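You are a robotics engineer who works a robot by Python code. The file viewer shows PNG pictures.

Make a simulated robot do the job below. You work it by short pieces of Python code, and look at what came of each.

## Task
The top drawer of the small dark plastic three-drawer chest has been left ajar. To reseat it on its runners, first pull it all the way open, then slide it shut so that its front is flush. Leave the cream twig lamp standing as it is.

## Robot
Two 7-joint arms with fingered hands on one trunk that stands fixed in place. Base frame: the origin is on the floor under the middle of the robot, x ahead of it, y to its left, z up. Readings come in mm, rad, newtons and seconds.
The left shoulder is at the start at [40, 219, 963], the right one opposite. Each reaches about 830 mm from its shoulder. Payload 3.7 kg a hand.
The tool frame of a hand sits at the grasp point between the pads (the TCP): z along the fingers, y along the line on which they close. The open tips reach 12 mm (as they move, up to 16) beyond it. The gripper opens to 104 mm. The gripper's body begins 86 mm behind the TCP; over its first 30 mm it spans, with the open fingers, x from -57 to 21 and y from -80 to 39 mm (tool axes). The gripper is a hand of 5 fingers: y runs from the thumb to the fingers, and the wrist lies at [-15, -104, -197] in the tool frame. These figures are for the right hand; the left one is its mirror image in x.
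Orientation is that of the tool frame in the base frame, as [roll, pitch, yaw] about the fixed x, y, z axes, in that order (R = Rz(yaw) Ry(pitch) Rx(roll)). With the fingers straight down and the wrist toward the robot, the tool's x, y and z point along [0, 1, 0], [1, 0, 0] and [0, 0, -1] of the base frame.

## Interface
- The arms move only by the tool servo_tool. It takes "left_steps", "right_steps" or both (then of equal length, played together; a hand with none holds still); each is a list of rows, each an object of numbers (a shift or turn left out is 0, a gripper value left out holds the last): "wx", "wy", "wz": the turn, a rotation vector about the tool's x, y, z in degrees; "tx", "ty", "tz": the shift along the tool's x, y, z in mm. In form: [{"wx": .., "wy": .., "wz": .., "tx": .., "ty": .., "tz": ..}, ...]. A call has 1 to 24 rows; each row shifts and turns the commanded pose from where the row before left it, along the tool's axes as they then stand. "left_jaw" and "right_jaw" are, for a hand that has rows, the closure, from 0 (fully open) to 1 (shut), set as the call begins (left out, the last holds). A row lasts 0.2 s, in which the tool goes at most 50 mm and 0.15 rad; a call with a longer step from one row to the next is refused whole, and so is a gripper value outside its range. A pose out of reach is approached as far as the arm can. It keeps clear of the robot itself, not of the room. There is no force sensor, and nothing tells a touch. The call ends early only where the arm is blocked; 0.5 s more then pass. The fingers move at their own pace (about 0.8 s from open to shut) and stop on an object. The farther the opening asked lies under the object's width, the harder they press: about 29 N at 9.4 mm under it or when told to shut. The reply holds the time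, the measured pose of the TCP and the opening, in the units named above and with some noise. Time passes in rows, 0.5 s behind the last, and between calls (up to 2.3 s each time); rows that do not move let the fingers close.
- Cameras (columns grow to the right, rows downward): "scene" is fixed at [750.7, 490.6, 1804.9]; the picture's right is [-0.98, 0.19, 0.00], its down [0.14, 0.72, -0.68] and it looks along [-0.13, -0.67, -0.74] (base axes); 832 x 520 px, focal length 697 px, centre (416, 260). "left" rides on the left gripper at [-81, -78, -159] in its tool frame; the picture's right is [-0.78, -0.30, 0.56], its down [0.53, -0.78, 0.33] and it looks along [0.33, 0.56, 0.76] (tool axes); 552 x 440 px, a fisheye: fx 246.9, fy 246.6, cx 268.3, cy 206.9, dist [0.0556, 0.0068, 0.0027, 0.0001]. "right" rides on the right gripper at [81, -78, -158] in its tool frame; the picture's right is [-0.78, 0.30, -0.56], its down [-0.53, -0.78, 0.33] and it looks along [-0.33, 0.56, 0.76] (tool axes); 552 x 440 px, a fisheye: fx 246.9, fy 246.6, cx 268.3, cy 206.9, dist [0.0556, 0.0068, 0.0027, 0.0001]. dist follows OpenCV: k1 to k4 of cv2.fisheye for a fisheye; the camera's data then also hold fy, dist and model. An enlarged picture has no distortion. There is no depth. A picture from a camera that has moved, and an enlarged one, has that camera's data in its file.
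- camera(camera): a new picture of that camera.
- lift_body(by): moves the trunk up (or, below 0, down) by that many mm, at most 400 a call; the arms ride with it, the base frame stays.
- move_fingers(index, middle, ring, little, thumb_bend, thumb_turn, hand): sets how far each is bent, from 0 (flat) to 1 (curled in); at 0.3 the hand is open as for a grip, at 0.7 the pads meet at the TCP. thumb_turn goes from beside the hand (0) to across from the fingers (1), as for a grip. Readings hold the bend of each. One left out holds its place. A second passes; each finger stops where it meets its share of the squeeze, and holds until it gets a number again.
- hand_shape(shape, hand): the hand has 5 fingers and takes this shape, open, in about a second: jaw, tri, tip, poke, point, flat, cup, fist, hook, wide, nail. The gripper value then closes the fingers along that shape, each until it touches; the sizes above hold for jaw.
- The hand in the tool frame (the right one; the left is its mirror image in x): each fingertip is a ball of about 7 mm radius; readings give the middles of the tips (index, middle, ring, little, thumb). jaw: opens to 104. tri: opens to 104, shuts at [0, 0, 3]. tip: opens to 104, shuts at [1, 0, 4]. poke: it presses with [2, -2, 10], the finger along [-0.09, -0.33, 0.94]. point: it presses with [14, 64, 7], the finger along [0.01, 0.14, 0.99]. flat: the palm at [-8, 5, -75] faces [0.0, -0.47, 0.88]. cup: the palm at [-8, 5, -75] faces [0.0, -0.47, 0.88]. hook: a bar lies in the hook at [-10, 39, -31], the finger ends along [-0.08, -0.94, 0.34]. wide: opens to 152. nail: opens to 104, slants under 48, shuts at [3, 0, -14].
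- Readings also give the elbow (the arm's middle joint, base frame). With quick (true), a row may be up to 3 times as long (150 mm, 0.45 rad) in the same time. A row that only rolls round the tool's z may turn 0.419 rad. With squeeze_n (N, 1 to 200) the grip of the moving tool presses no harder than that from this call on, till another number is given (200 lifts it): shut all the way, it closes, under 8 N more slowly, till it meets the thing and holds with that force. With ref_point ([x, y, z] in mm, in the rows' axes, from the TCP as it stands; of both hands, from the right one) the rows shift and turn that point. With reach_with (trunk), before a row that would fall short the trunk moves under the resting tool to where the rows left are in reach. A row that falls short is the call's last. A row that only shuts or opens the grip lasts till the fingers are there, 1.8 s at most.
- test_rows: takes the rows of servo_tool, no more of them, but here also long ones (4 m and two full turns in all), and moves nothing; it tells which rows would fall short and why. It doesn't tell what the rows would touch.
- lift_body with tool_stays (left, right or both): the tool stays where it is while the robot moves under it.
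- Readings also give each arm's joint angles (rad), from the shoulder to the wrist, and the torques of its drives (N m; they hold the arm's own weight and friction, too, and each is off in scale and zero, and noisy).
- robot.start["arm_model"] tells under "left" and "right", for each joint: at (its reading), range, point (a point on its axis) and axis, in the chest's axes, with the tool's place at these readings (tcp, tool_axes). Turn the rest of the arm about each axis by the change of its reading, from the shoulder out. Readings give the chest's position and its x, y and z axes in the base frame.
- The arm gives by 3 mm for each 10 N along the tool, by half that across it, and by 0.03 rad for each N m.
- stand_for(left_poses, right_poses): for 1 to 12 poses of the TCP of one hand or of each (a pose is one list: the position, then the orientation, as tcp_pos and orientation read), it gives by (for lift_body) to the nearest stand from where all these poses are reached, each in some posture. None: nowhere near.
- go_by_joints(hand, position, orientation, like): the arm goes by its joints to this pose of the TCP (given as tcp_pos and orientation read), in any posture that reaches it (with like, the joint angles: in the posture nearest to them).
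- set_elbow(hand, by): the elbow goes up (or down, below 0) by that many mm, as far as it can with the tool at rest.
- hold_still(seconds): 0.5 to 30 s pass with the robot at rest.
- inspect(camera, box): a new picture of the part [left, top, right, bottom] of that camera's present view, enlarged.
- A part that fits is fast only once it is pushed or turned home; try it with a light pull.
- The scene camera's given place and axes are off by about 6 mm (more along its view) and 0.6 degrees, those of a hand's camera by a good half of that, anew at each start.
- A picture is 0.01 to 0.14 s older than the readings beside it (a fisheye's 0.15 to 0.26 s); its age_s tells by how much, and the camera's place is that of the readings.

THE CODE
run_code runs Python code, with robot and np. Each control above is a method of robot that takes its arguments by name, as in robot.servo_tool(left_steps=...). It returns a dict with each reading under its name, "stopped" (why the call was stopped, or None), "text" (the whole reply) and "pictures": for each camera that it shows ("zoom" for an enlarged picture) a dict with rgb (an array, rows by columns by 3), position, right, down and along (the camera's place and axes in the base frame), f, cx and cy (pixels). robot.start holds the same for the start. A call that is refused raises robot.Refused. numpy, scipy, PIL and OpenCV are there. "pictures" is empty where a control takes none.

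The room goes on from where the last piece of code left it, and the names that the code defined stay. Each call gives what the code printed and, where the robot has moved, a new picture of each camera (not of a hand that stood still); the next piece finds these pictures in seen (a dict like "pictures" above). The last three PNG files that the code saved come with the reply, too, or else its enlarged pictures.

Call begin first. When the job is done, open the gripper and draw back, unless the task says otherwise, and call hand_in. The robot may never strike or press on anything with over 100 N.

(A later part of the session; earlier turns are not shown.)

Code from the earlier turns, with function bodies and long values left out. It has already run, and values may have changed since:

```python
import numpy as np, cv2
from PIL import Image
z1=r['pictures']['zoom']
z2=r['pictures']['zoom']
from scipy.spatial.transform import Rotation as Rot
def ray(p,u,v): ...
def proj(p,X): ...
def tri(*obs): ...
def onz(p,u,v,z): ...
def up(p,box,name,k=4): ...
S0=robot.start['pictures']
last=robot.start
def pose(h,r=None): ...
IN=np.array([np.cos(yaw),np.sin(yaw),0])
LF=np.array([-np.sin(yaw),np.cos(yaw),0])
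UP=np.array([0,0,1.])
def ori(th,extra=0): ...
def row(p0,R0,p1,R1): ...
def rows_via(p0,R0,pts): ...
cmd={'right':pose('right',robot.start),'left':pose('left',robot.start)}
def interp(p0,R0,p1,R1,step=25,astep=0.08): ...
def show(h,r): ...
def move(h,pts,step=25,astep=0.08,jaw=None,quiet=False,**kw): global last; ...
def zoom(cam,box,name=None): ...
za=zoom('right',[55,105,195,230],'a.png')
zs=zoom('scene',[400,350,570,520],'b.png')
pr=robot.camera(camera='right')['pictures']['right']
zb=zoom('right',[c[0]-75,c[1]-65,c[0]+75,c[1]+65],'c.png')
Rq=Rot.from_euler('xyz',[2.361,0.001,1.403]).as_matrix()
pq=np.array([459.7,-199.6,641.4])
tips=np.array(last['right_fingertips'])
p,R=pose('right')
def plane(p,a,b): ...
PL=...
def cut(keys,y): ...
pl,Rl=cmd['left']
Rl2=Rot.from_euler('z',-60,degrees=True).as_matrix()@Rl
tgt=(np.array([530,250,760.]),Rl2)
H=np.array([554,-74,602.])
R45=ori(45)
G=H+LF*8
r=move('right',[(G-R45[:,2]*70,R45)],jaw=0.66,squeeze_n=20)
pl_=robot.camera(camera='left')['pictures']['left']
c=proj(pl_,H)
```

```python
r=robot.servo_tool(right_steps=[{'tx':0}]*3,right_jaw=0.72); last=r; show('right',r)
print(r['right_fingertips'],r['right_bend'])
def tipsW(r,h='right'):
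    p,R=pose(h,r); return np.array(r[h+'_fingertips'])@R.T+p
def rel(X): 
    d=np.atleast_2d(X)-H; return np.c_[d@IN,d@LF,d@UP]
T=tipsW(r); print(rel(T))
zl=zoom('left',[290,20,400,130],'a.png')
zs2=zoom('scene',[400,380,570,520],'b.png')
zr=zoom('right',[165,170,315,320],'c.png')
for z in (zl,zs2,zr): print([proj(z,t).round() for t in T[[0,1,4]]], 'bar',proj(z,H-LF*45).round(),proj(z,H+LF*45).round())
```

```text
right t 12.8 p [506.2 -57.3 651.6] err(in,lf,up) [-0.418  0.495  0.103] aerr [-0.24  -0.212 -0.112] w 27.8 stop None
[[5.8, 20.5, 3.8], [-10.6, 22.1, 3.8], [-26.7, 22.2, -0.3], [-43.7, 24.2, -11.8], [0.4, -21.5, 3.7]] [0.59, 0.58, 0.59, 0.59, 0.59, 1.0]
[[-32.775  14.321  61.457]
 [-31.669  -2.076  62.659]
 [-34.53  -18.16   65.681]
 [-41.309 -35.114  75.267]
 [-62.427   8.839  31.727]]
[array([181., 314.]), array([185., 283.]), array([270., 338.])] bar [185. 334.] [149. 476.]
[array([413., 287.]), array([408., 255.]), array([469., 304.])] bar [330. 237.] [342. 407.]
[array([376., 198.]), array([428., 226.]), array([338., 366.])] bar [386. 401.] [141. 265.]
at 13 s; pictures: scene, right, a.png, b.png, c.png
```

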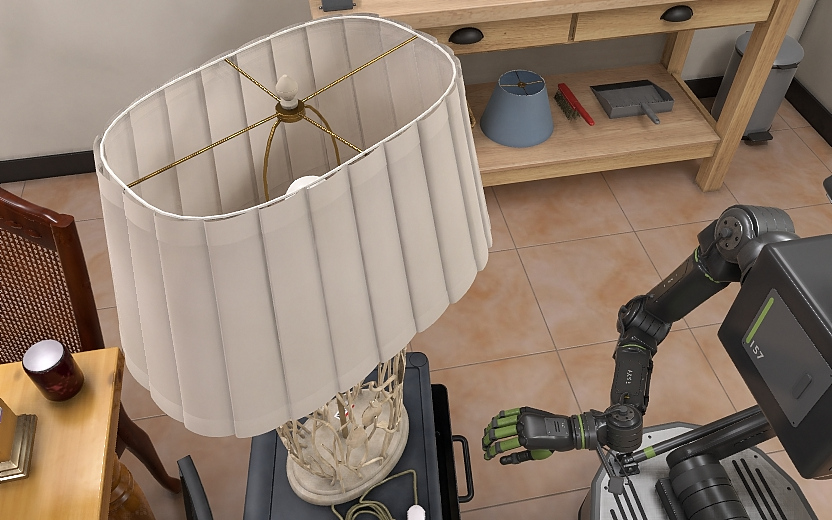

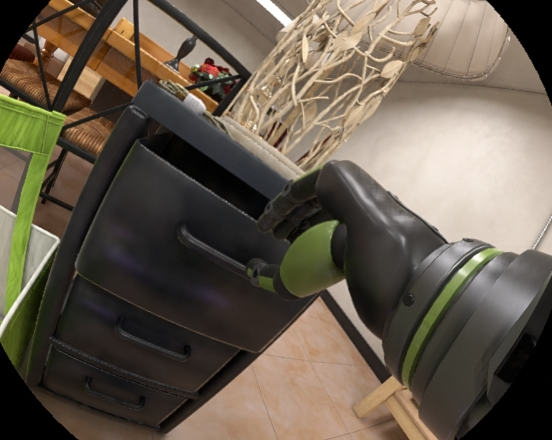

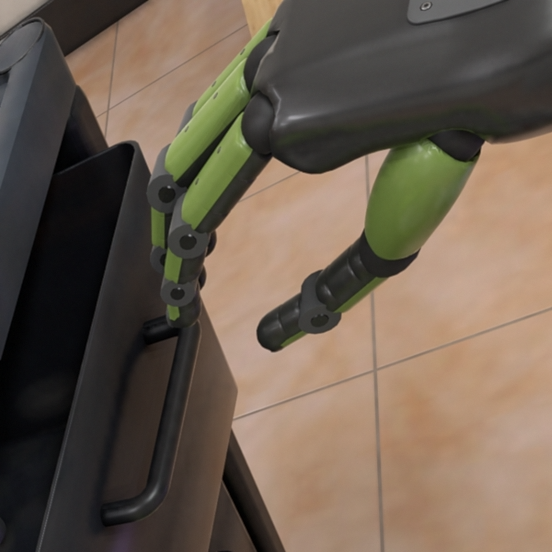

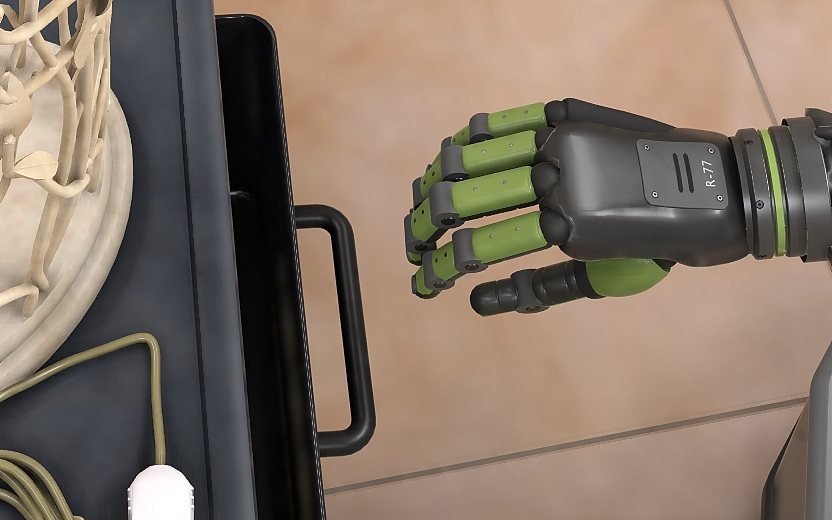

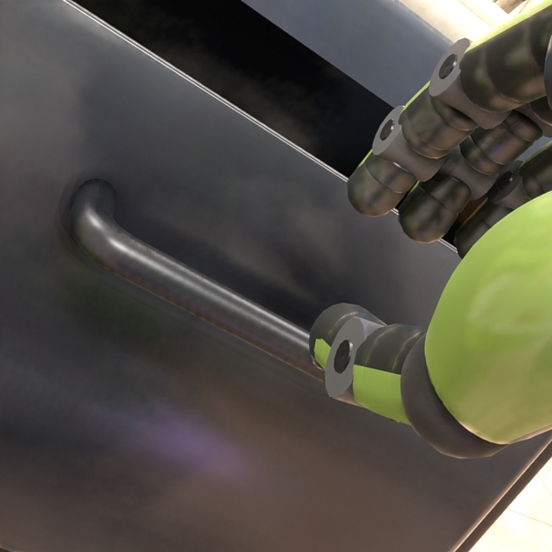

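```python
def sh(p,du,dv):
    q=dict(p); q['cx']=p['cx']+du; q['cy']=p['cy']+dv; return q
zs2c=sh(zs2,13,-4); zlc=sh(zl,1,-1); zrc=sh(zr,-3,-7)
PL={'s':plane(zs2c,(343,235),(363,410)),'l':plane(zlc,(188,340),(157,485)),'r':plane(zrc,(130,257),(300,349))}
for y in (-120,-74,-30): print(cut(['s','l','r'],y),cut(['s','r'],y),cut(['l','r'],y))
def head(p,a,b,z):
    A,B=onz(p,*a,z),onz(p,*b,z); d=B-A; return A,B,np.degrees(np.arctan2(d[0],d[1]))
# edges found by gradient in the scene zoom
g=cv2.GaussianBlur(zs2['rgb'].astype(float),(0,0),1.0)
pts=[]
for v in list(range(60,195,8))+list(range(240,420,8))+list(range(465,515,8)):
    u0=int(279+(v-60)*(325-279)/460); seg=g[v,u0-12:u0+12,0]; d=np.diff(seg); i=np.argmax(d); pts.append((u0-12+i+.5,v))
pts=np.array(pts); k=np.polyfit(pts[:,1],pts[:,0],1); print(k,np.std(np.polyval(k,pts[:,1])-pts[:,0]))
print('rim',head(zs2c,(np.polyval(k,60),60),(np.polyval(k,510),510),655))
print('bar',head(zs2c,(343,235),(363,410),602))
print('top edge',head(zs2c,(214,10),(251,510),700), head(zs2c,(172,0),(209,519),703))
print('feet',onz(zs2c,294,217,602),onz(zs2c,318,443,602))
```

```text
(array([ 545.659, -120.   ,  601.601]), array([-0.605,  0.994,  0.609])) (array([ 546.311, -120.   ,  601.966]), array([-0.,  0.])) (array([ 543.558, -120.   ,  603.288]), array([ 0., -0.]))
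(array([551.606, -74.   , 602.054]), array([-0.658,  1.081,  0.662])) (array([552.314, -74.   , 602.45 ]), array([-0.,  0.])) (array([549.321, -74.   , 603.887]), array([ 0., -0.]))
(array([557.294, -30.   , 602.487]), array([-0.709,  1.164,  0.713])) (array([558.056, -30.   , 602.913]), array([-0.,  0.])) (array([554.834, -30.   , 604.461]), array([0., 0.]))
[  0.104 272.236] 0.2840507749583632
rim (array([ 565.432, -192.046,  655.   ]), array([594.852,  39.697, 655.   ]), np.float64(7.2349740836833965))
bar (array([ 546.651, -117.399,  602.   ]), array([558.551, -25.445, 602.   ]), np.float64(7.373675509616835))
top edge (array([ 598.094, -199.395,  700.   ]), array([632.435,  51.336, 700.   ]), np.float64(7.798915832137601)) (array([ 617.933, -207.162,  703.   ]), array([651.324,  52.983, 703.   ]), np.float64(7.314277446040001))
feet [ 568.902 -131.874  602.   ] [583.635 -13.461 602.   ]
at 13 s; pictures: none, as the robot has not moved
```

```python
yaw=np.radians(-7.9)
IN=np.array([np.cos(yaw),np.sin(yaw),0]); LF=np.array([-np.sin(yaw),np.cos(yaw),0])
H=np.array([552,-73,602.])
RG=ori(50); G=H+LF*9
r=move('right',[(G-RG[:,2]*50,RG)],step=10,jaw=0.79)
r=move('right',[(G-RG[:,2]*22,RG)],step=7)
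T=tipsW(r); print(r['right_fingertips']); print(rel(T))
def look3(lb=[290,40,380,130],sb=[420,400,540,520],rb=[190,170,330,310]):
    return zoom('left',lb,'a.png'),zoom('scene',sb,'b.png'),zoom('right',rb,'c.png')
zl,zs2,zr=look3()
for z in (zl,zs2,zr): print([proj(z,t).round() for t in T[[0,1,4]]], 'bar',proj(z,H-LF*45).round(),proj(z,H+LF*45).round())
```

```text
right t 13.7 p [514.8 -57.9 634.3] err(in,lf,up) [-0.62   0.844  0.161] aerr [ 0.119 -0.231 -0.105] w 20.3 stop None
right t 15.0 p [534.4 -62.1 616.9] err(in,lf,up) [-2.078 -0.622  0.759] aerr [ 0.119 -0.114 -0.054] w 20.4 stop None
[[6.1, 18.2, 4.7], [-10.6, 17.2, 3.8], [-27.2, 18.5, 0.0], [-43.2, 20.9, -11.6], [-0.3, -18.1, 3.7]]
[[ -3.604  14.485  25.777]
 [ -4.952  -2.214  25.626]
 [ -7.035 -18.805  29.102]
 [-14.374 -34.78   38.444]
 [-27.765   8.053  -1.325]]
[array([194., 335.]), array([206., 298.]), array([284., 357.])] bar [237. 263.] [195. 452.]
[array([364., 292.]), array([364., 254.]), array([416., 304.])] bar [339. 191.] [360. 389.]
[array([297., 224.]), array([355., 263.]), array([270., 386.])] bar [418. 421.] [115. 242.]
at 15 s; pictures: scene, right, a.png, b.png, c.png
```

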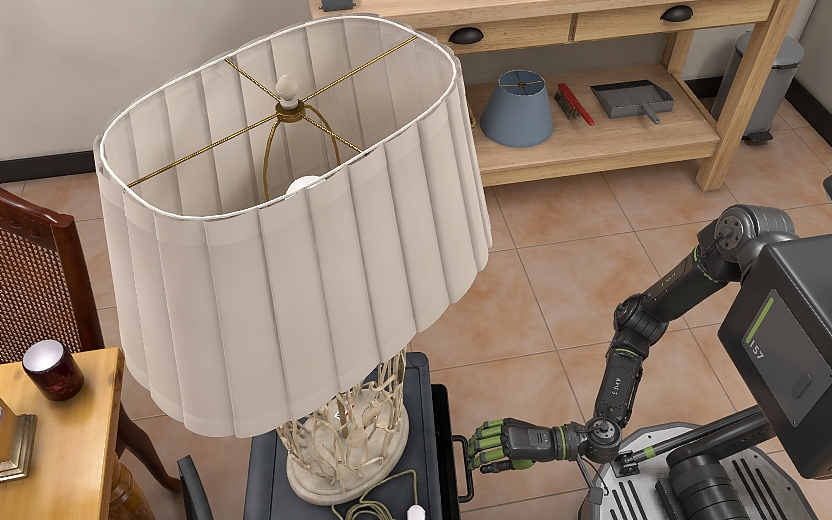

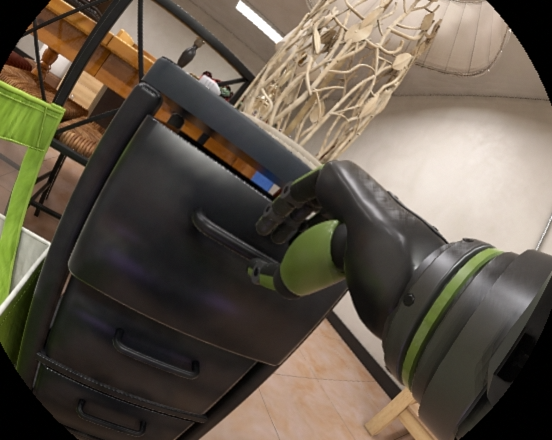

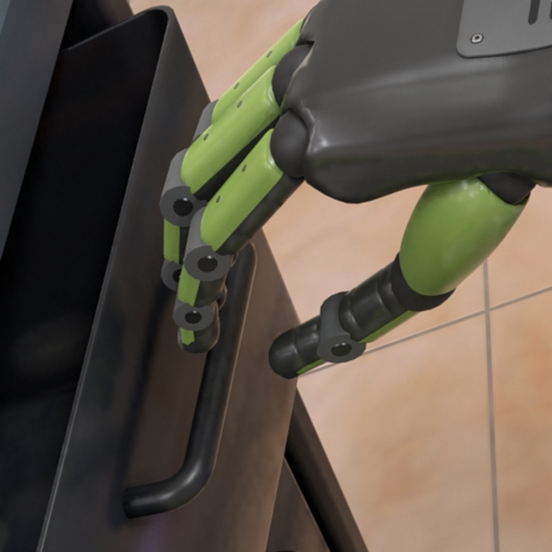

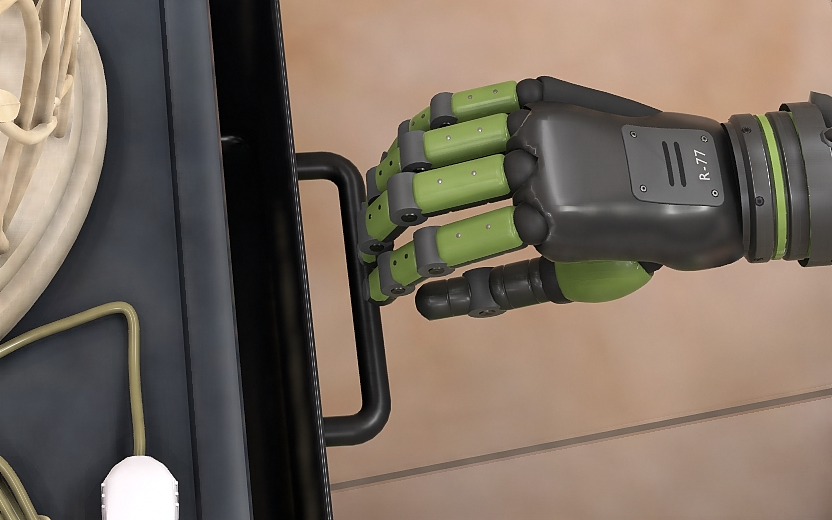

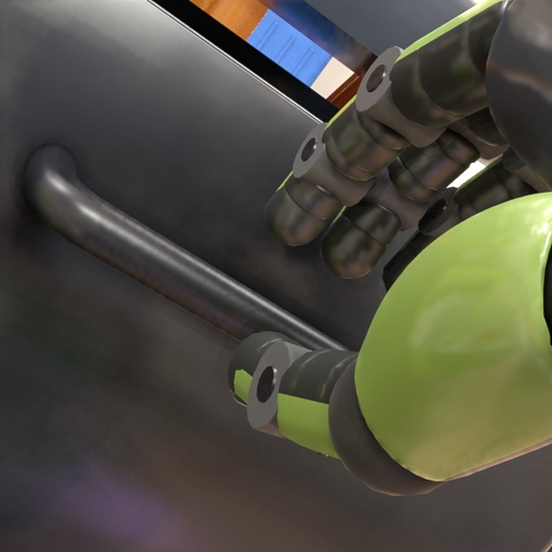

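```python
ref_scene=zoom('scene',[380,340,560,520])
r=move('right',[(G+RG[:,2]*3+IN*1,RG)],step=3)
T=tipsW(r); print(r['right_fingertips']); print(rel(T)); print(r['right_joint torques'])
zl,zs2,zr=look3()
```

```text
right t 17.2 p [556.  -64.8 600.5] err(in,lf,up) [-0.463 -0.328  0.428] aerr [ 0.119 -0.231 -0.105] w 20.4 stop None
[[6.1, 18.2, 4.7], [-10.6, 17.2, 3.8], [-27.2, 18.5, 0.0], [-43.2, 20.9, -11.6], [-0.3, -18.1, 3.7]]
[[ 18.168  14.786   9.365]
 [ 16.804  -1.912   9.247]
 [ 14.704 -18.494  12.756]
 [  7.349 -34.443  22.13 ]
 [ -5.999   8.324 -17.724]]
[13.98, -2.18, 3.03, 4.91, -1.45, 0.04, 0.06]
at 17 s; pictures: scene, right, a.png, b.png, c.png
```

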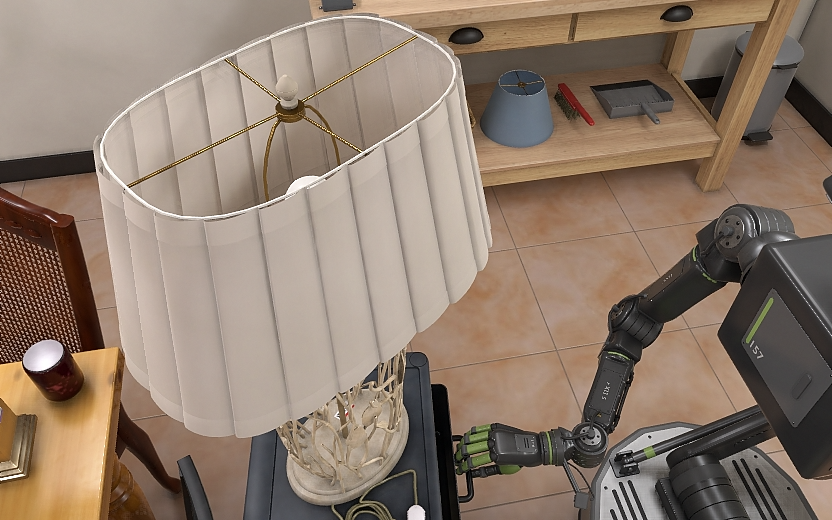

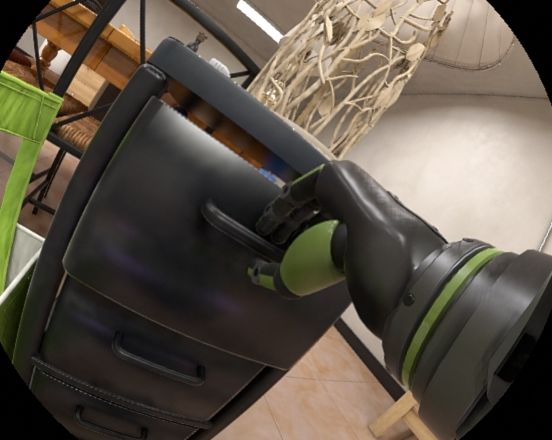

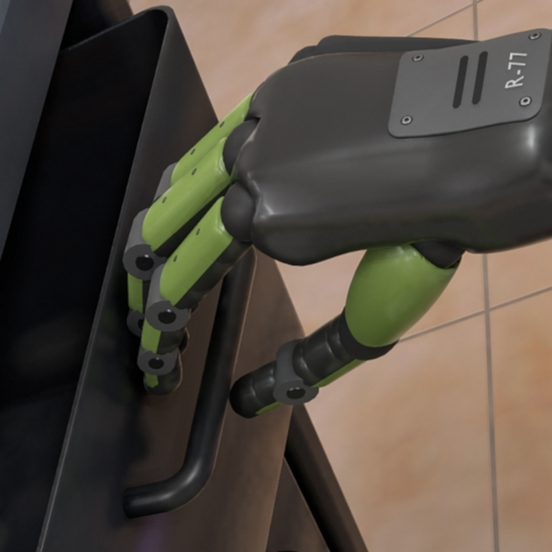

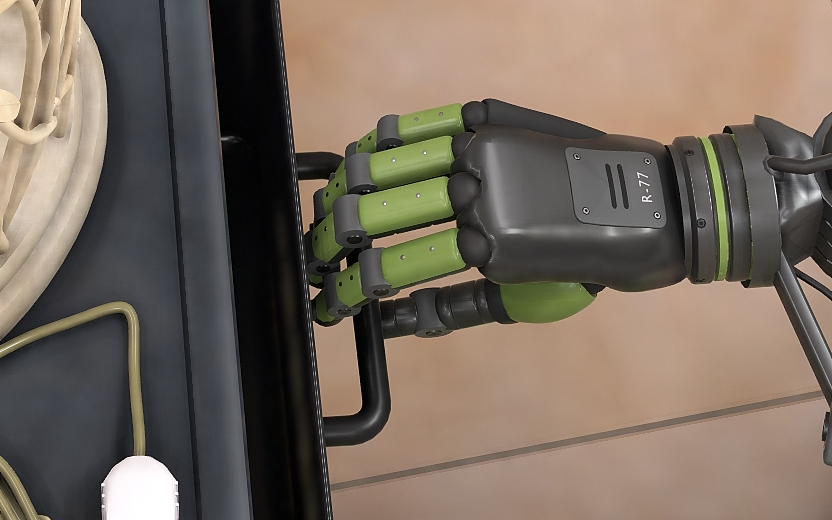

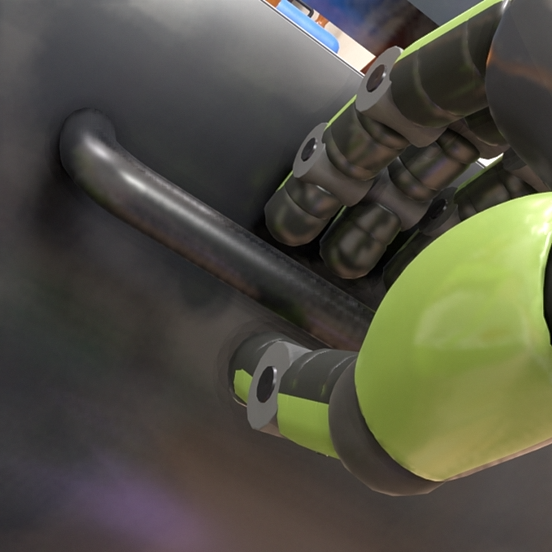

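```python
r=robot.servo_tool(right_steps=[{'tx':0}]*4,right_jaw=1.0,squeeze_n=20); last=r; show('right',r)
T=tipsW(r); print(r['right_fingertips'],r['right_bend']); print(rel(T)); print(r['right_joint torques'])
zl,zs2,zr=look3()
```

```text
right t 19.4 p [555.7 -64.5 598.4] err(in,lf,up) [-0.802 -0.072 -1.672] aerr [ 0.119 -0.386 -0.199] w 4.0 stop None
[[6.5, 6.7, 3.4], [-11.0, 7.8, 3.6], [-27.7, 8.5, 1.4], [-43.0, 5.3, -12.2], [0.0, -10.6, 3.5]] [0.7, 0.69, 0.68, 0.71, 0.67, 1.0]
[[  9.433  15.428  -0.713]
 [ 10.244  -2.069   0.122]
 [  8.964 -18.751   2.192]
 [ -3.543 -33.97    8.615]
 [ -1.657   8.867 -13.961]]
[16.84, -2.29, 4.78, 6.94, -3.02, -0.09, 0.19]
at 19 s; pictures: scene, right, a.png, b.png, c.png
```

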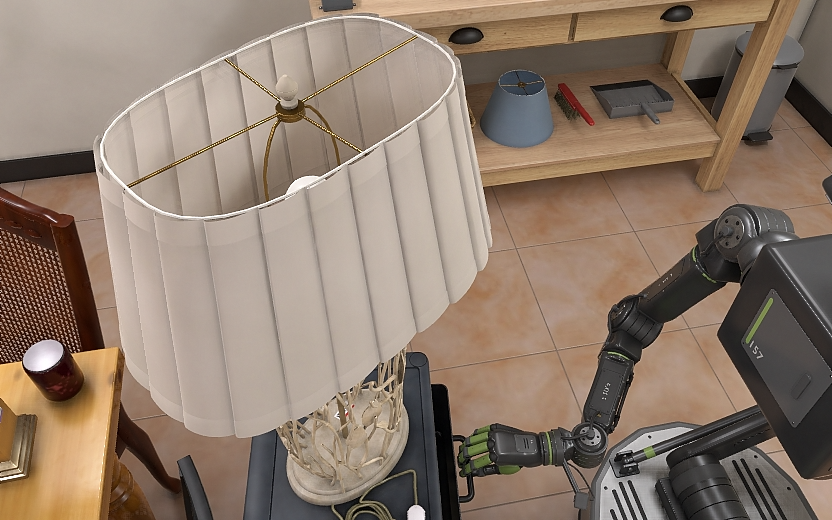

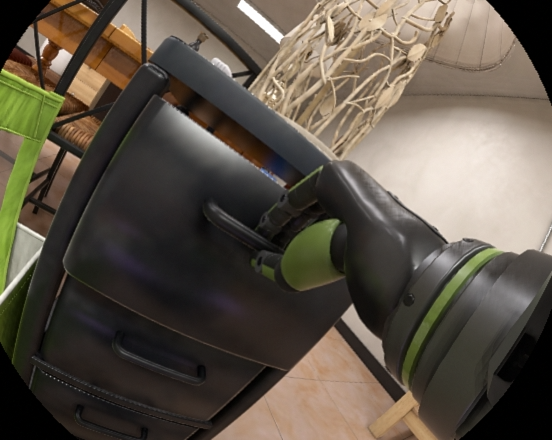

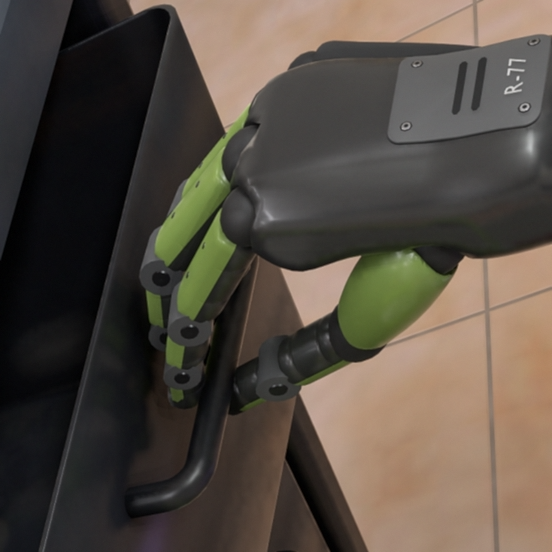

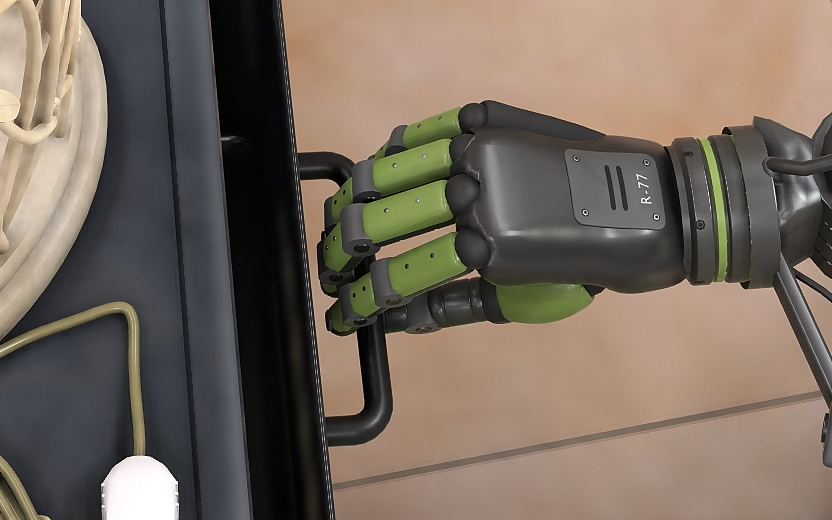

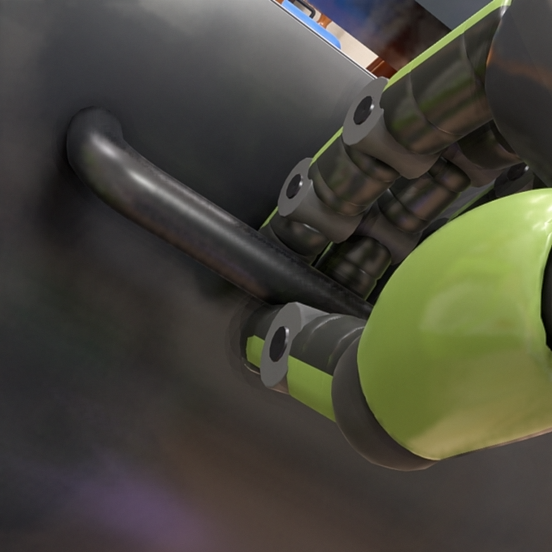

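```python
AM=robot.start['arm_model']['right']
def jac(r):
    q=np.array(r['right_joint angles'])-np.array(AM['at'])
    P=np.array(AM['point'],float); A=np.array(AM['axis'],float); t=np.array(AM['tcp'],float)
    for i in range(7):
        Ri=Rot.from_rotvec(A[i]/np.linalg.norm(A[i])*q[i]).as_matrix()
        for j in range(i+1,7):
            P[j]=P[i]+Ri@(P[j]-P[i]); A[j]=Ri@A[j]
        t=P[i]+Ri@(t-P[i])
    return np.cross(A,(t-P)/1000)   # 7x3
def dF(r,tau0):
    J=jac(r); F=np.linalg.lstsq(J,np.array(r['right_joint torques'])-tau0,rcond=None)[0]
    return np.array([F@IN,F@LF,F@UP])
SB=[380,340,560,520]
def gray(z): return cv2.cvtColor(z['rgb'],cv2.COLOR_RGB2GRAY).astype(np.float32)
def match(z,ref,X,hw=30,s=25):
    c=proj(ref,X).round().astype(int); a=gray(ref)[c[1]-hw:c[1]+hw,c[0]-hw:c[0]+hw]
    y0=max(0,c[1]-hw-s); x0=max(0,c[0]-hw-s)
    b=gray(z)[y0:c[1]+hw+s,x0:c[0]+hw+s]
    m=cv2.matchTemplate(b,a,cv2.TM_CCOEFF_NORMED); j,i=np.unravel_index(m.argmax(),m.shape)
    return (int(x0+i-(c[0]-hw)),int(y0+j-(c[1]-hw)),round(float(m.max()),2))
Xc=onz(S0['scene'],416,361,705); Xl=onz(S0['scene'],398,420,730); Xp=onz(S0['scene'],412,476,705)
def rim(z):
    # outer edge of the drawer's front, on picture rows beside the hand; mm along IN from H
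    g=cv2.GaussianBlur(z['rgb'].astype(float),(0,0),1.0)[:,:,0]; out=[]
    return g
G0=cmd['right'][0]-UP*2
log=[]
def step_to(d,st=2.5,pic=True):
    r=move('right',[(G0-IN*d,RG)],step=st,quiet=True)
    p,R=pose('right',r); e=p-cmd['right'][0]
    log.append((d,r))
    s=''
    if pic:
        global zk
        zk=zoom('scene',SB); s=str([match(zk,ref_scene,X,28) for X in (Xc,Xl,Xp)])
    print(f"d={d:5.1f} e={np.array([e@IN,e@LF,e@UP]).round(1)} ae={np.degrees(Rot.from_matrix(RG.T@R).as_rotvec()).round(1)} w={r['right_width']} b={r['right_bend'][:5]} F={dF(r,tau0).round(1)} tau={r['right_joint torques']} {s}")
    return r,np.array([e@IN,e@LF,e@UP])
tau0=np.array([13.98,-2.18,3.03,4.91,-1.45,0.04,0.06])
for d in (0,4,8,14,20,30):
    r,e=step_to(d)
    if abs(e[0])>4 or r['stopped']: break
Image.fromarray(zk['rgb']).save('b.png'); zl=zoom('left',[250,0,420,170],'a.png')
```

```text
d=  0.0 e=[-1.3 -0.   0.2] ae=[ 0.1 -0.2 -0.2] w=3.6 b=[0.7, 0.69, 0.68, 0.71, 0.67] F=[0.1 1.3 4.3] tau=[16.32, -3.43, 3.23, 6.64, -2.42, 0.21, 0.23] [(0, 0, 1.0), (0, 0, 1.0), (0, 0, 1.0)]
d=  4.0 e=[1.2 0.  0.9] ae=[ 0.1 -0.2 -0.3] w=3.6 b=[0.7, 0.69, 0.69, 0.71, 0.67] F=[-3.   0.9  3.8] tau=[14.7, -3.82, 2.84, 6.63, -2.23, 0.21, 0.23] [(0, 0, 1.0), (0, 0, 1.0), (0, 0, 1.0)]
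d=  8.0 e=[1.  0.6 1.3] ae=[ 0.1 -0.1 -0.3] w=3.6 b=[0.7, 0.69, 0.69, 0.71, 0.67] F=[-3.1  1.5  3.3] tau=[14.43, -4.09, 2.6, 6.55, -2.21, 0.34, 0.25] [(0, 0, 1.0), (0, 0, 1.0), (0, 0, 1.0)]
d= 14.0 e=[0.6 0.7 1.7] ae=[ 0.1 -0.1 -0.3] w=3.6 b=[0.7, 0.69, 0.69, 0.71, 0.67] F=[-4.8 -1.2  3.7] tau=[13.93, -2.73, 2.81, 6.38, -2.31, 0.11, 0.24] [(0, 0, 1.0), (0, 0, 1.0), (0, 0, 1.0)]
d= 20.0 e=[-1.   1.   1.3] ae=[ 0.1 -0.1 -0.3] w=3.6 b=[0.7, 0.69, 0.69, 0.71, 0.67] F=[-5.7  0.   3.3] tau=[13.37, -3.44, 2.2, 6.49, -2.19, 0.34, 0.22] [(0, 0, 1.0), (0, 0, 1.0), (0, 0, 1.0)]
d= 30.0 e=[-1.4 -0.6  0.7] ae=[ 0.1 -0.1 -0.3] w=3.6 b=[0.7, 0.69, 0.69, 0.71, 0.67] F=[-6.8 -1.6  3.5] tau=[12.93, -2.76, 2.44, 6.44, -2.19, 0.22, 0.22] [(0, 0, 1.0), (0, 0, 1.0), (0, 0, 1.0)]
at 24 s; pictures: scene, right, b.png, a.png
```

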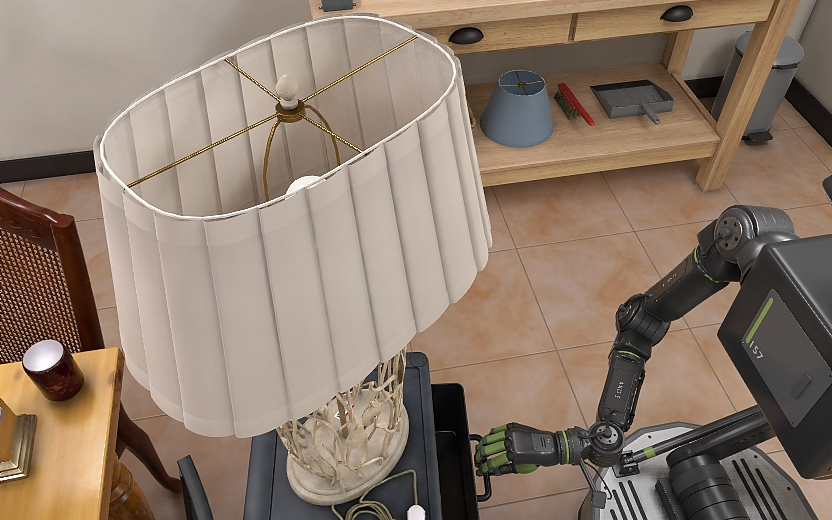

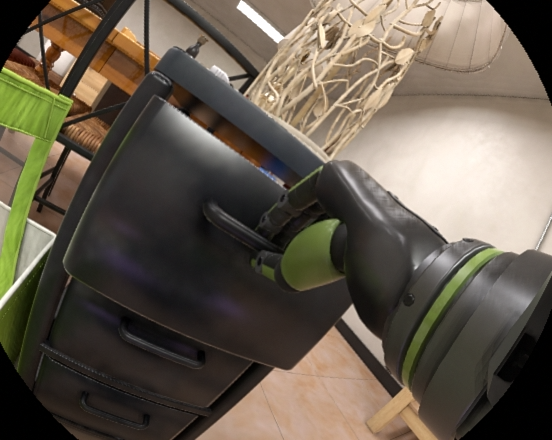

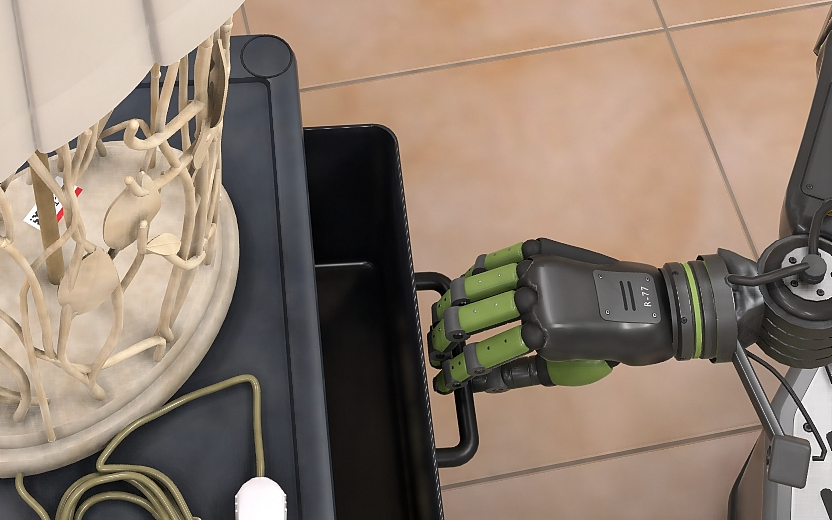

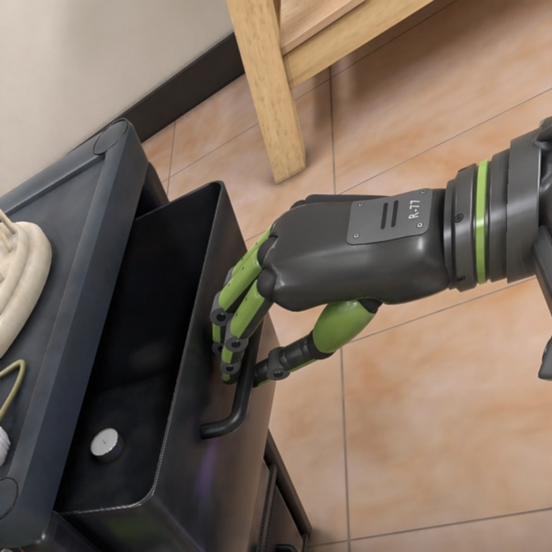

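```python
def pull(ds,thr=4.0,sign=1):
    Fp=dF(log[-1][1],tau0)
    for d in ds:
        r,e=step_to(d)
        F=dF(r,tau0); m=match(zk,ref_scene,Xc,28); ml=match(zk,ref_scene,Xl,28)
        if r['stopped'] or sign*e[0]>3.5 or sign*(Fp[0]-F[0])>thr or max(abs(m[0]),abs(m[1]),abs(ml[0]),abs(ml[1]))>=2 or abs(e[1])>3.5:
            print('HALT at',d); return False
        Fp=F
    return True
pull([40,50,60,70,80,88,96,104,110,116,122])
Image.fromarray(zk['rgb']).save('b.png'); zl=zoom('left',[250,0,450,200],'a.png')
```

```text
d= 40.0 e=[0.5 0.4 0.5] ae=[ 0.1 -0.1 -0.3] w=3.6 b=[0.7, 0.7, 0.69, 0.71, 0.67] F=[-7.4 -1.8  3.8] tau=[12.65, -2.93, 2.56, 6.47, -2.43, 0.22, 0.26] [(0, 0, 1.0), (0, 0, 1.0), (0, 0, 1.0)]
d= 50.0 e=[ 0.6 -0.4  0.8] ae=[ 0.1 -0.  -0.2] w=2.3 b=[0.7, 0.69, 0.69, 0.71, 0.67] F=[-8.6 -3.3  4. ] tau=[12.2, -2.28, 2.67, 6.4, -2.39, 0.05, 0.17] [(0, 0, 1.0), (0, 0, 1.0), (0, 0, 1.0)]
d= 60.0 e=[ 1.4 -0.7  1.5] ae=[ 0.1 -0.1 -0.3] w=3.1 b=[0.7, 0.69, 0.69, 0.71, 0.67] F=[-10.9  -4.2   0.7] tau=[9.57, -1.68, 2.11, 5.28, -1.67, 0.13, 0.2] [(0, 0, 1.0), (0, 0, 1.0), (0, 0, 1.0)]
d= 70.0 e=[ 0.3 -0.3  0.6] ae=[ 0.1 -0.2 -0.2] w=3.2 b=[0.7, 0.69, 0.69, 0.71, 0.67] F=[-12.2  -2.1   0.6] tau=[9.11, -2.86, 1.03, 5.68, -1.38, 0.45, 0.24] [(0, 0, 1.0), (0, 0, 1.0), (0, 0, 1.0)]
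d= 80.0 e=[-0.8  0.2  0.6] ae=[ 0.1 -0.2 -0.3] w=3.2 b=[0.7, 0.69, 0.69, 0.71, 0.67] F=[-13.4  -2.6   0.3] tau=[8.29, -2.83, 0.98, 5.58, -1.26, 0.43, 0.23] [(0, 0, 1.0), (0, 0, 1.0), (0, 0, 1.0)]
d= 88.0 e=[ 0.1 -0.7  0.2] ae=[ 0.1 -0.4 -0.3] w=3.3 b=[0.7, 0.69, 0.69, 0.71, 0.67] F=[-15.   -3.1   0.6] tau=[7.77, -2.82, 0.8, 5.77, -1.24, 0.41, 0.29] [(0, 0, 1.0), (0, 0, 1.0), (0, 0, 1.0)]
d= 96.0 e=[ 0.2 -0.6  0.3] ae=[-0.1 -0.1 -0.5] w=3.4 b=[0.7, 0.69, 0.69, 0.71, 0.67] F=[-15.1  -3.8  -1.5] tau=[6.57, -2.4, 0.96, 4.88, -0.74, 0.21, 0.26] [(0, 0, 1.0), (0, 0, 1.0), (0, 0, 1.0)]
d=104.0 e=[ 0.3 -0.5  1. ] ae=[-0.1 -0.1 -0.5] w=3.4 b=[0.7, 0.69, 0.69, 0.71, 0.67] F=[-16.6  -5.2  -1.4] tau=[5.87, -1.94, 1.09, 4.88, -0.64, 0.16, 0.33] [(0, 0, 1.0), (0, 0, 1.0), (0, 0, 1.0)]
d=110.0 e=[ 0.3 -1.   0.8] ae=[-0.1 -0.2 -0.4] w=3.4 b=[0.7, 0.69, 0.69, 0.71, 0.67] F=[-17.9  -4.   -1.6] tau=[5.48, -2.36, 0.14, 5.02, -0.48, 0.41, 0.34] [(0, 0, 1.0), (0, 0, 1.0), (0, 0, 1.0)]
d=116.0 e=[-1.2 -1.2  0.7] ae=[ 0.  -0.2 -0.4] w=3.4 b=[0.7, 0.69, 0.69, 0.71, 0.67] F=[-18.   -3.4  -2.3] tau=[5.14, -2.51, -0.14, 4.8, -0.34, 0.51, 0.41] [(0, 0, 1.0), (0, 0, 1.0), (0, 0, 1.0)]
d=122.0 e=[-0.3 -1.5 -0.4] ae=[-0.1 -0.2 -0.4] w=3.4 b=[0.7, 0.69, 0.69, 0.71, 0.67] F=[-17.9  -2.8  -1.9] tau=[5.39, -2.75, -0.33, 4.9, -0.54, 0.61, 0.42] [(0, 0, 1.0), (0, 0, 1.0), (0, 0, 1.0)]
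at 37 s; pictures: scene, right, b.png, a.png
```

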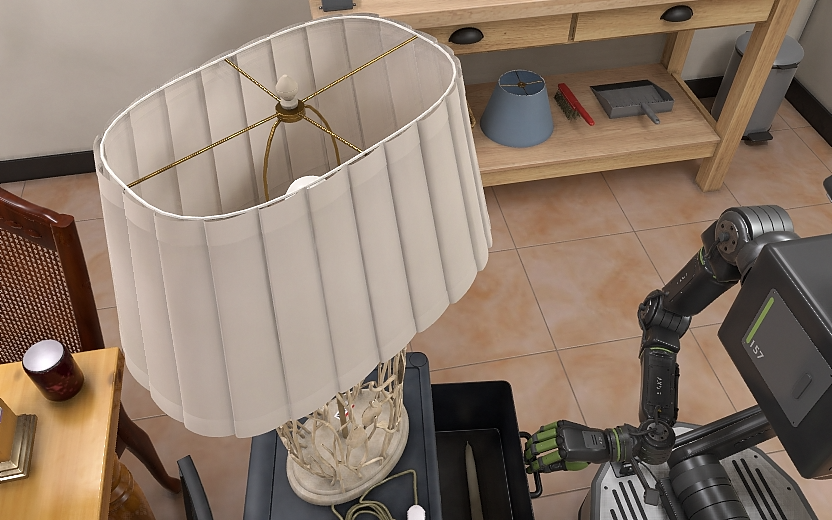

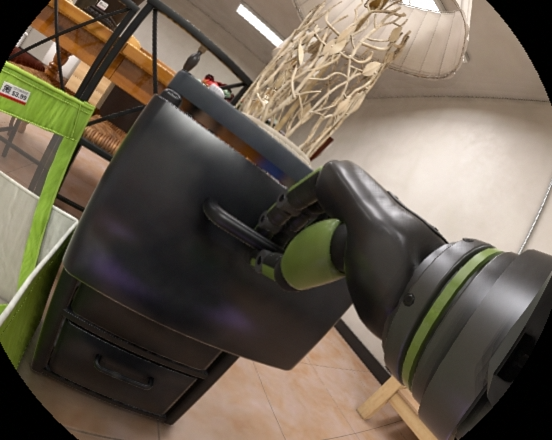

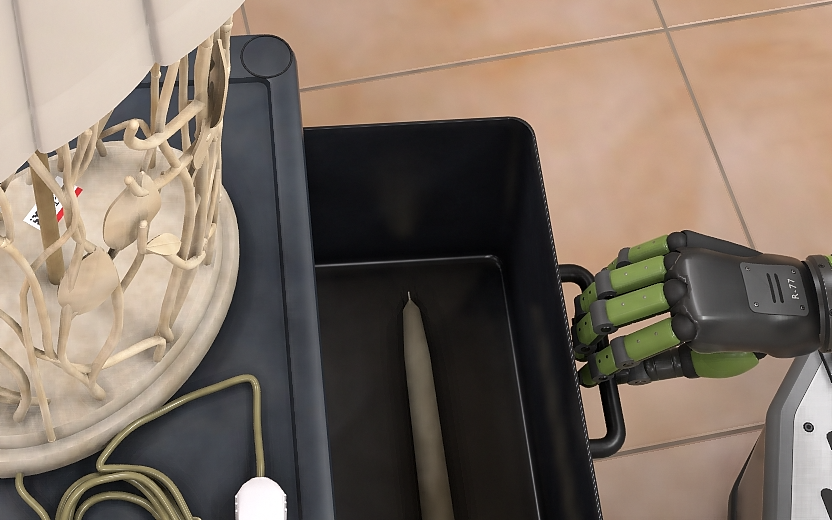

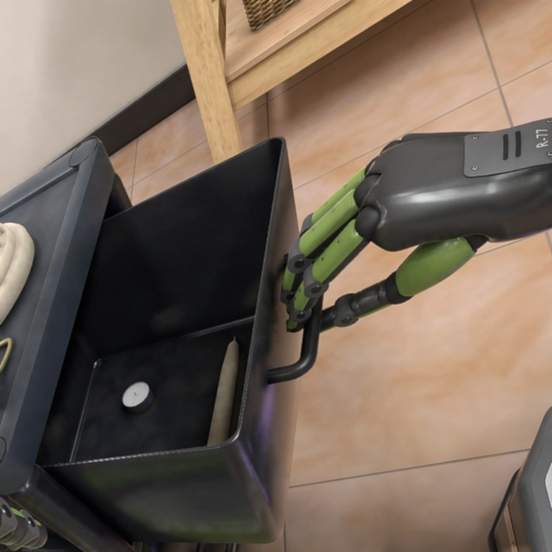

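```python
print(robot.test_rows(right_steps=rows_via(*cmd['right'],[(G0-IN*d,RG) for d in (140,160,180,200,220,240)]))['text'])
G0=G0-LF*1.0
ok=pull(list(range(126,172,4)),thr=3.5)
Image.fromarray(zk['rgb']).save('b.png'); zl=zoom('left',[250,0,470,220],'a.png')
```

```text
every row is in reach
right fingertips at the last pose, as now bent (base frame): [[327.0, -26.0, 599.0], [326.0, -43.0, 600.0], [321.0, -59.0, 604.0], [307.0, -73.0, 608.0], [314.0, -31.0, 586.0]]
d=126.0 e=[-0.2  0.9  1.4] ae=[-0.1 -0.3 -0.5] w=3.4 b=[0.7, 0.69, 0.69, 0.71, 0.67] F=[-19.1  -5.4  -1.4] tau=[4.81, -2.15, 0.5, 4.93, -0.59, 0.23, 0.35] [(0, 0, 1.0), (0, 0, 1.0), (0, 0, 1.0)]
d=130.0 e=[-0.4 -0.3 -0.5] ae=[-0.1 -0.1 -0.4] w=3.5 b=[0.7, 0.69, 0.69, 0.72, 0.67] F=[-18.7  -5.6  -2.3] tau=[4.64, -1.76, 0.45, 4.52, -0.41, 0.19, 0.3] [(0, 0, 1.0), (0, 0, 1.0), (0, 0, 1.0)]
d=134.0 e=[-0.1 -0.8  0.1] ae=[-0.1 -0.2 -0.3] w=3.5 b=[0.7, 0.69, 0.69, 0.71, 0.67] F=[-19.6  -6.1  -2.3] tau=[4.1, -1.89, 0.58, 4.43, -0.46, 0.05, 0.28] [(0, 0, 1.0), (0, 0, 1.0), (0, 0, 1.0)]
d=138.0 e=[-0.4 -0.3  0.1] ae=[-0.1 -0.2 -0.4] w=3.5 b=[0.7, 0.69, 0.69, 0.71, 0.67] F=[-21.2  -7.5  -0.8] tau=[4.15, -1.39, 0.49, 4.97, -0.7, -0.01, 0.28] [(0, 0, 1.0), (0, 0, 1.0), (0, 0, 1.0)]
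d=142.0 e=[-0.1 -0.3 -0.5] ae=[-0.1 -0.2 -0.4] w=3.5 b=[0.7, 0.69, 0.69, 0.71, 0.67] F=[-20.9  -7.1  -1.1] tau=[4.09, -1.57, 0.5, 4.83, -0.69, 0.03, 0.31] [(0, 0, 1.0), (0, 0, 1.0), (0, 0, 1.0)]
d=146.0 e=[-0.1  0.3  1.1] ae=[ 0.  -0.2 -0.5] w=3.5 b=[0.7, 0.69, 0.69, 0.71, 0.67] F=[-20.9  -6.5  -2.2] tau=[3.5, -1.92, 0.45, 4.53, -0.29, 0.06, 0.31] [(0, 0, 1.0), (0, 0, 1.0), (0, 0, 1.0)]
d=150.0 e=[0.5 0.5 0.4] ae=[ 0.  -0.4 -0.6] w=3.5 b=[0.7, 0.69, 0.69, 0.71, 0.67] F=[-21.8  -7.   -2.2] tau=[3.24, -1.48, 0.15, 4.54, -0.23, 0.13, 0.39] [(0, 0, 1.0), (0, 0, 1.0), (0, 0, 1.0)]
d=154.0 e=[ 1.5 -0.4 -0.4] ae=[ 0.  -0.3 -0.7] w=3.5 b=[0.7, 0.69, 0.69, 0.71, 0.67] F=[-22.3  -7.   -1.7] tau=[3.17, -1.66, 0.19, 4.67, -0.4, 0.14, 0.44] [(0, 0, 1.0), (0, 0, 1.0), (0, 0, 1.0)]
d=158.0 e=[-1.1 -0.6 -0.5] ae=[-0.1 -0.2 -0.7] w=3.5 b=[0.7, 0.69, 0.69, 0.71, 0.67] F=[-22.9  -9.6  -0.9] tau=[3.04, -0.77, 0.91, 4.83, -0.52, -0.17, 0.37] [(0, 0, 1.0), (0, 0, 1.0), (0, 0, 1.0)]
d=162.0 e=[ 0.4 -0.4  0. ] ae=[-0.1 -0.4 -0.6] w=3.7 b=[0.7, 0.69, 0.69, 0.71, 0.67] F=[-22.8  -7.8  -3.2] tau=[2.09, -1.54, 0.47, 4.16, 0.25, -0.12, 0.36] [(0, 0, 1.0), (0, 0, 1.0), (0, 0, 1.0)]
d=166.0 e=[ 1.2 -0.8  0.5] ae=[-0.2 -0.4 -0.8] w=3.1 b=[0.7, 0.69, 0.69, 0.71, 0.67] F=[-25.6  -8.7  -2.8] tau=[1.13, -1.35, -0.01, 4.29, 0.16, -0.11, 0.5] [(0, 0, 1.0), (0, 0, 1.0), (0, 0, 1.0)]
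d=170.0 e=[ 1.9  0.9 -0.6] ae=[-0.2 -0.4 -0.7] w=3.1 b=[0.7, 0.69, 0.69, 0.71, 0.67] F=[-26.5  -9.   -2.4] tau=[0.95, -1.21, -0.24, 4.4, 0.01, -0.03, 0.49] [(0, 0, 1.0), (0, 0, 1.0), (0, 0, 1.0)]
at 47 s; pictures: scene, right, b.png, a.png
```

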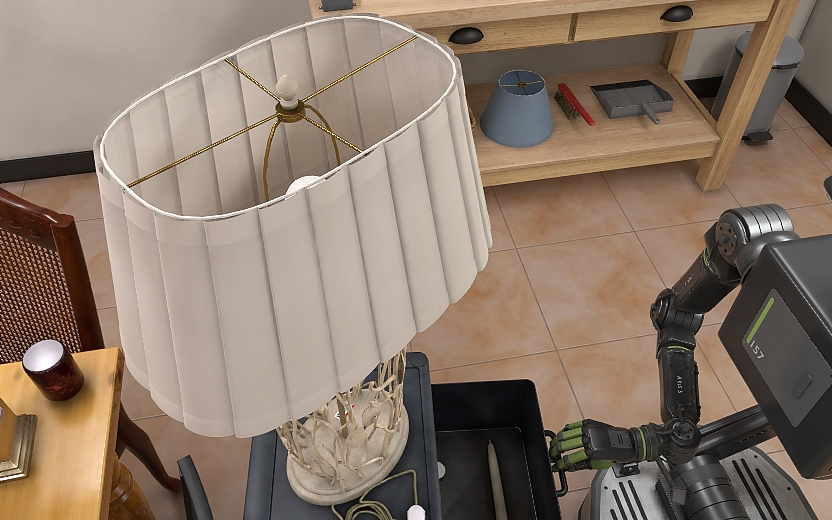

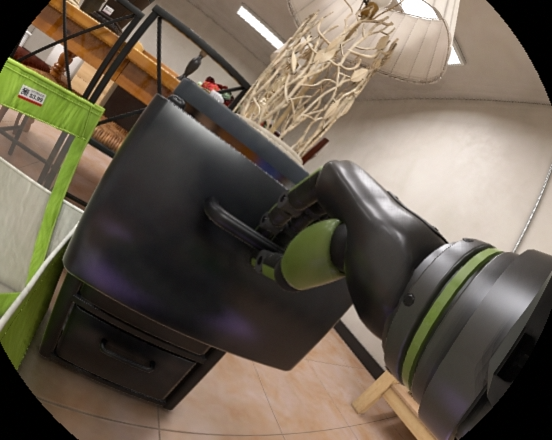

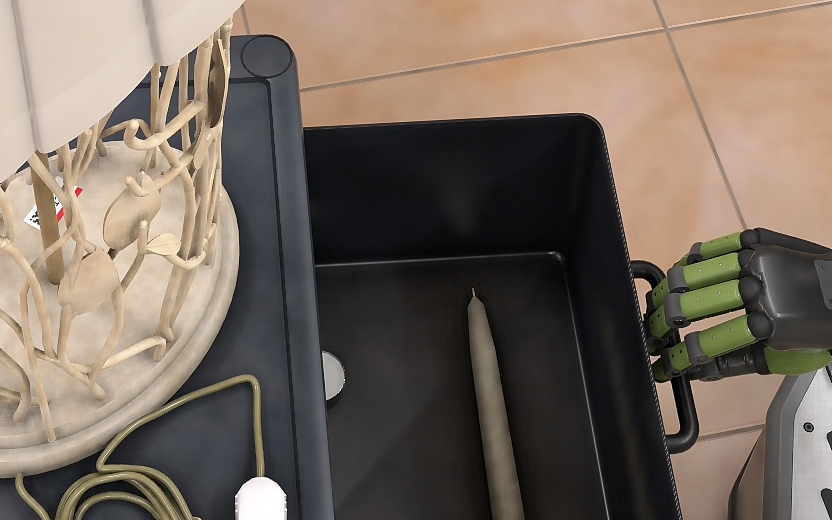

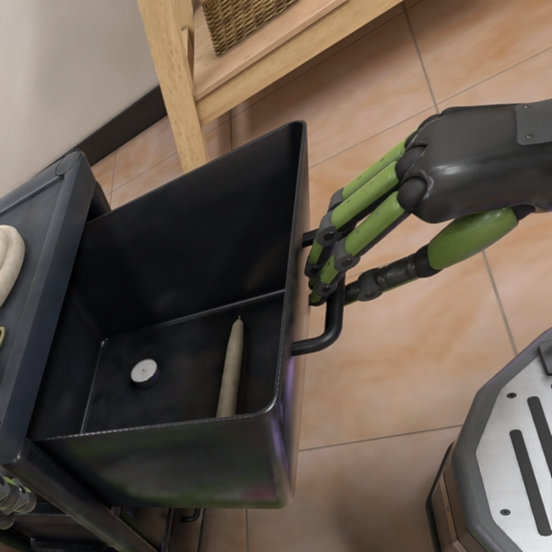

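```python
def rimpos(z):
    # the drawer front's outer edge against the bright floor, as mm along IN (0 = bar at the start)
    g=cv2.GaussianBlur(z['rgb'].astype(float),(0,0),0.8)[:,:,0]; out=[]
    for v in range(150,225,5):
        u0=312; seg=g[v,u0:720]; i=np.argmax(seg>120)
        u=u0+i-1+(120-seg[i-1])/(seg[i]-seg[i-1])
        out.append((onz(z,u,v,655)-H)@IN)
    return float(np.median(out))
print('start',rimpos(ref_scene),'now',rimpos(zk))
prev=rimpos(zk); r0=rimpos(ref_scene); stall=0
for d in range(173,215,3):
    ok=pull([d],thr=3.5); x=rimpos(zk); print('   drawer moved %.1f total %.1f'%(prev-x,r0-x))
    stall=stall+1 if prev-x<1.0 else 0
    prev=x
    if not ok or stall>=2: break
Image.fromarray(zk['rgb']).save('b.png'); zl=zoom('left',[250,0,470,220],'a.png')
```

```text
start 22.886163358868234 now -146.38179706759104
d=173.0 e=[ 4.4  0.9 -0.8] ae=[-0.3 -0.5 -0.7] w=3.1 b=[0.7, 0.69, 0.68, 0.71, 0.67] F=[-35.1 -10.4  -2.1] tau=[-2.13, -1.21, -2.55, 4.58, 0.29, -0.19, 0.45] [(0, 0, 1.0), (0, 0, 0.99), (0, 0, 1.0)]
HALT at 173
   drawer moved -0.0 total 169.3
at 47 s; pictures: scene, b.png, a.png
```

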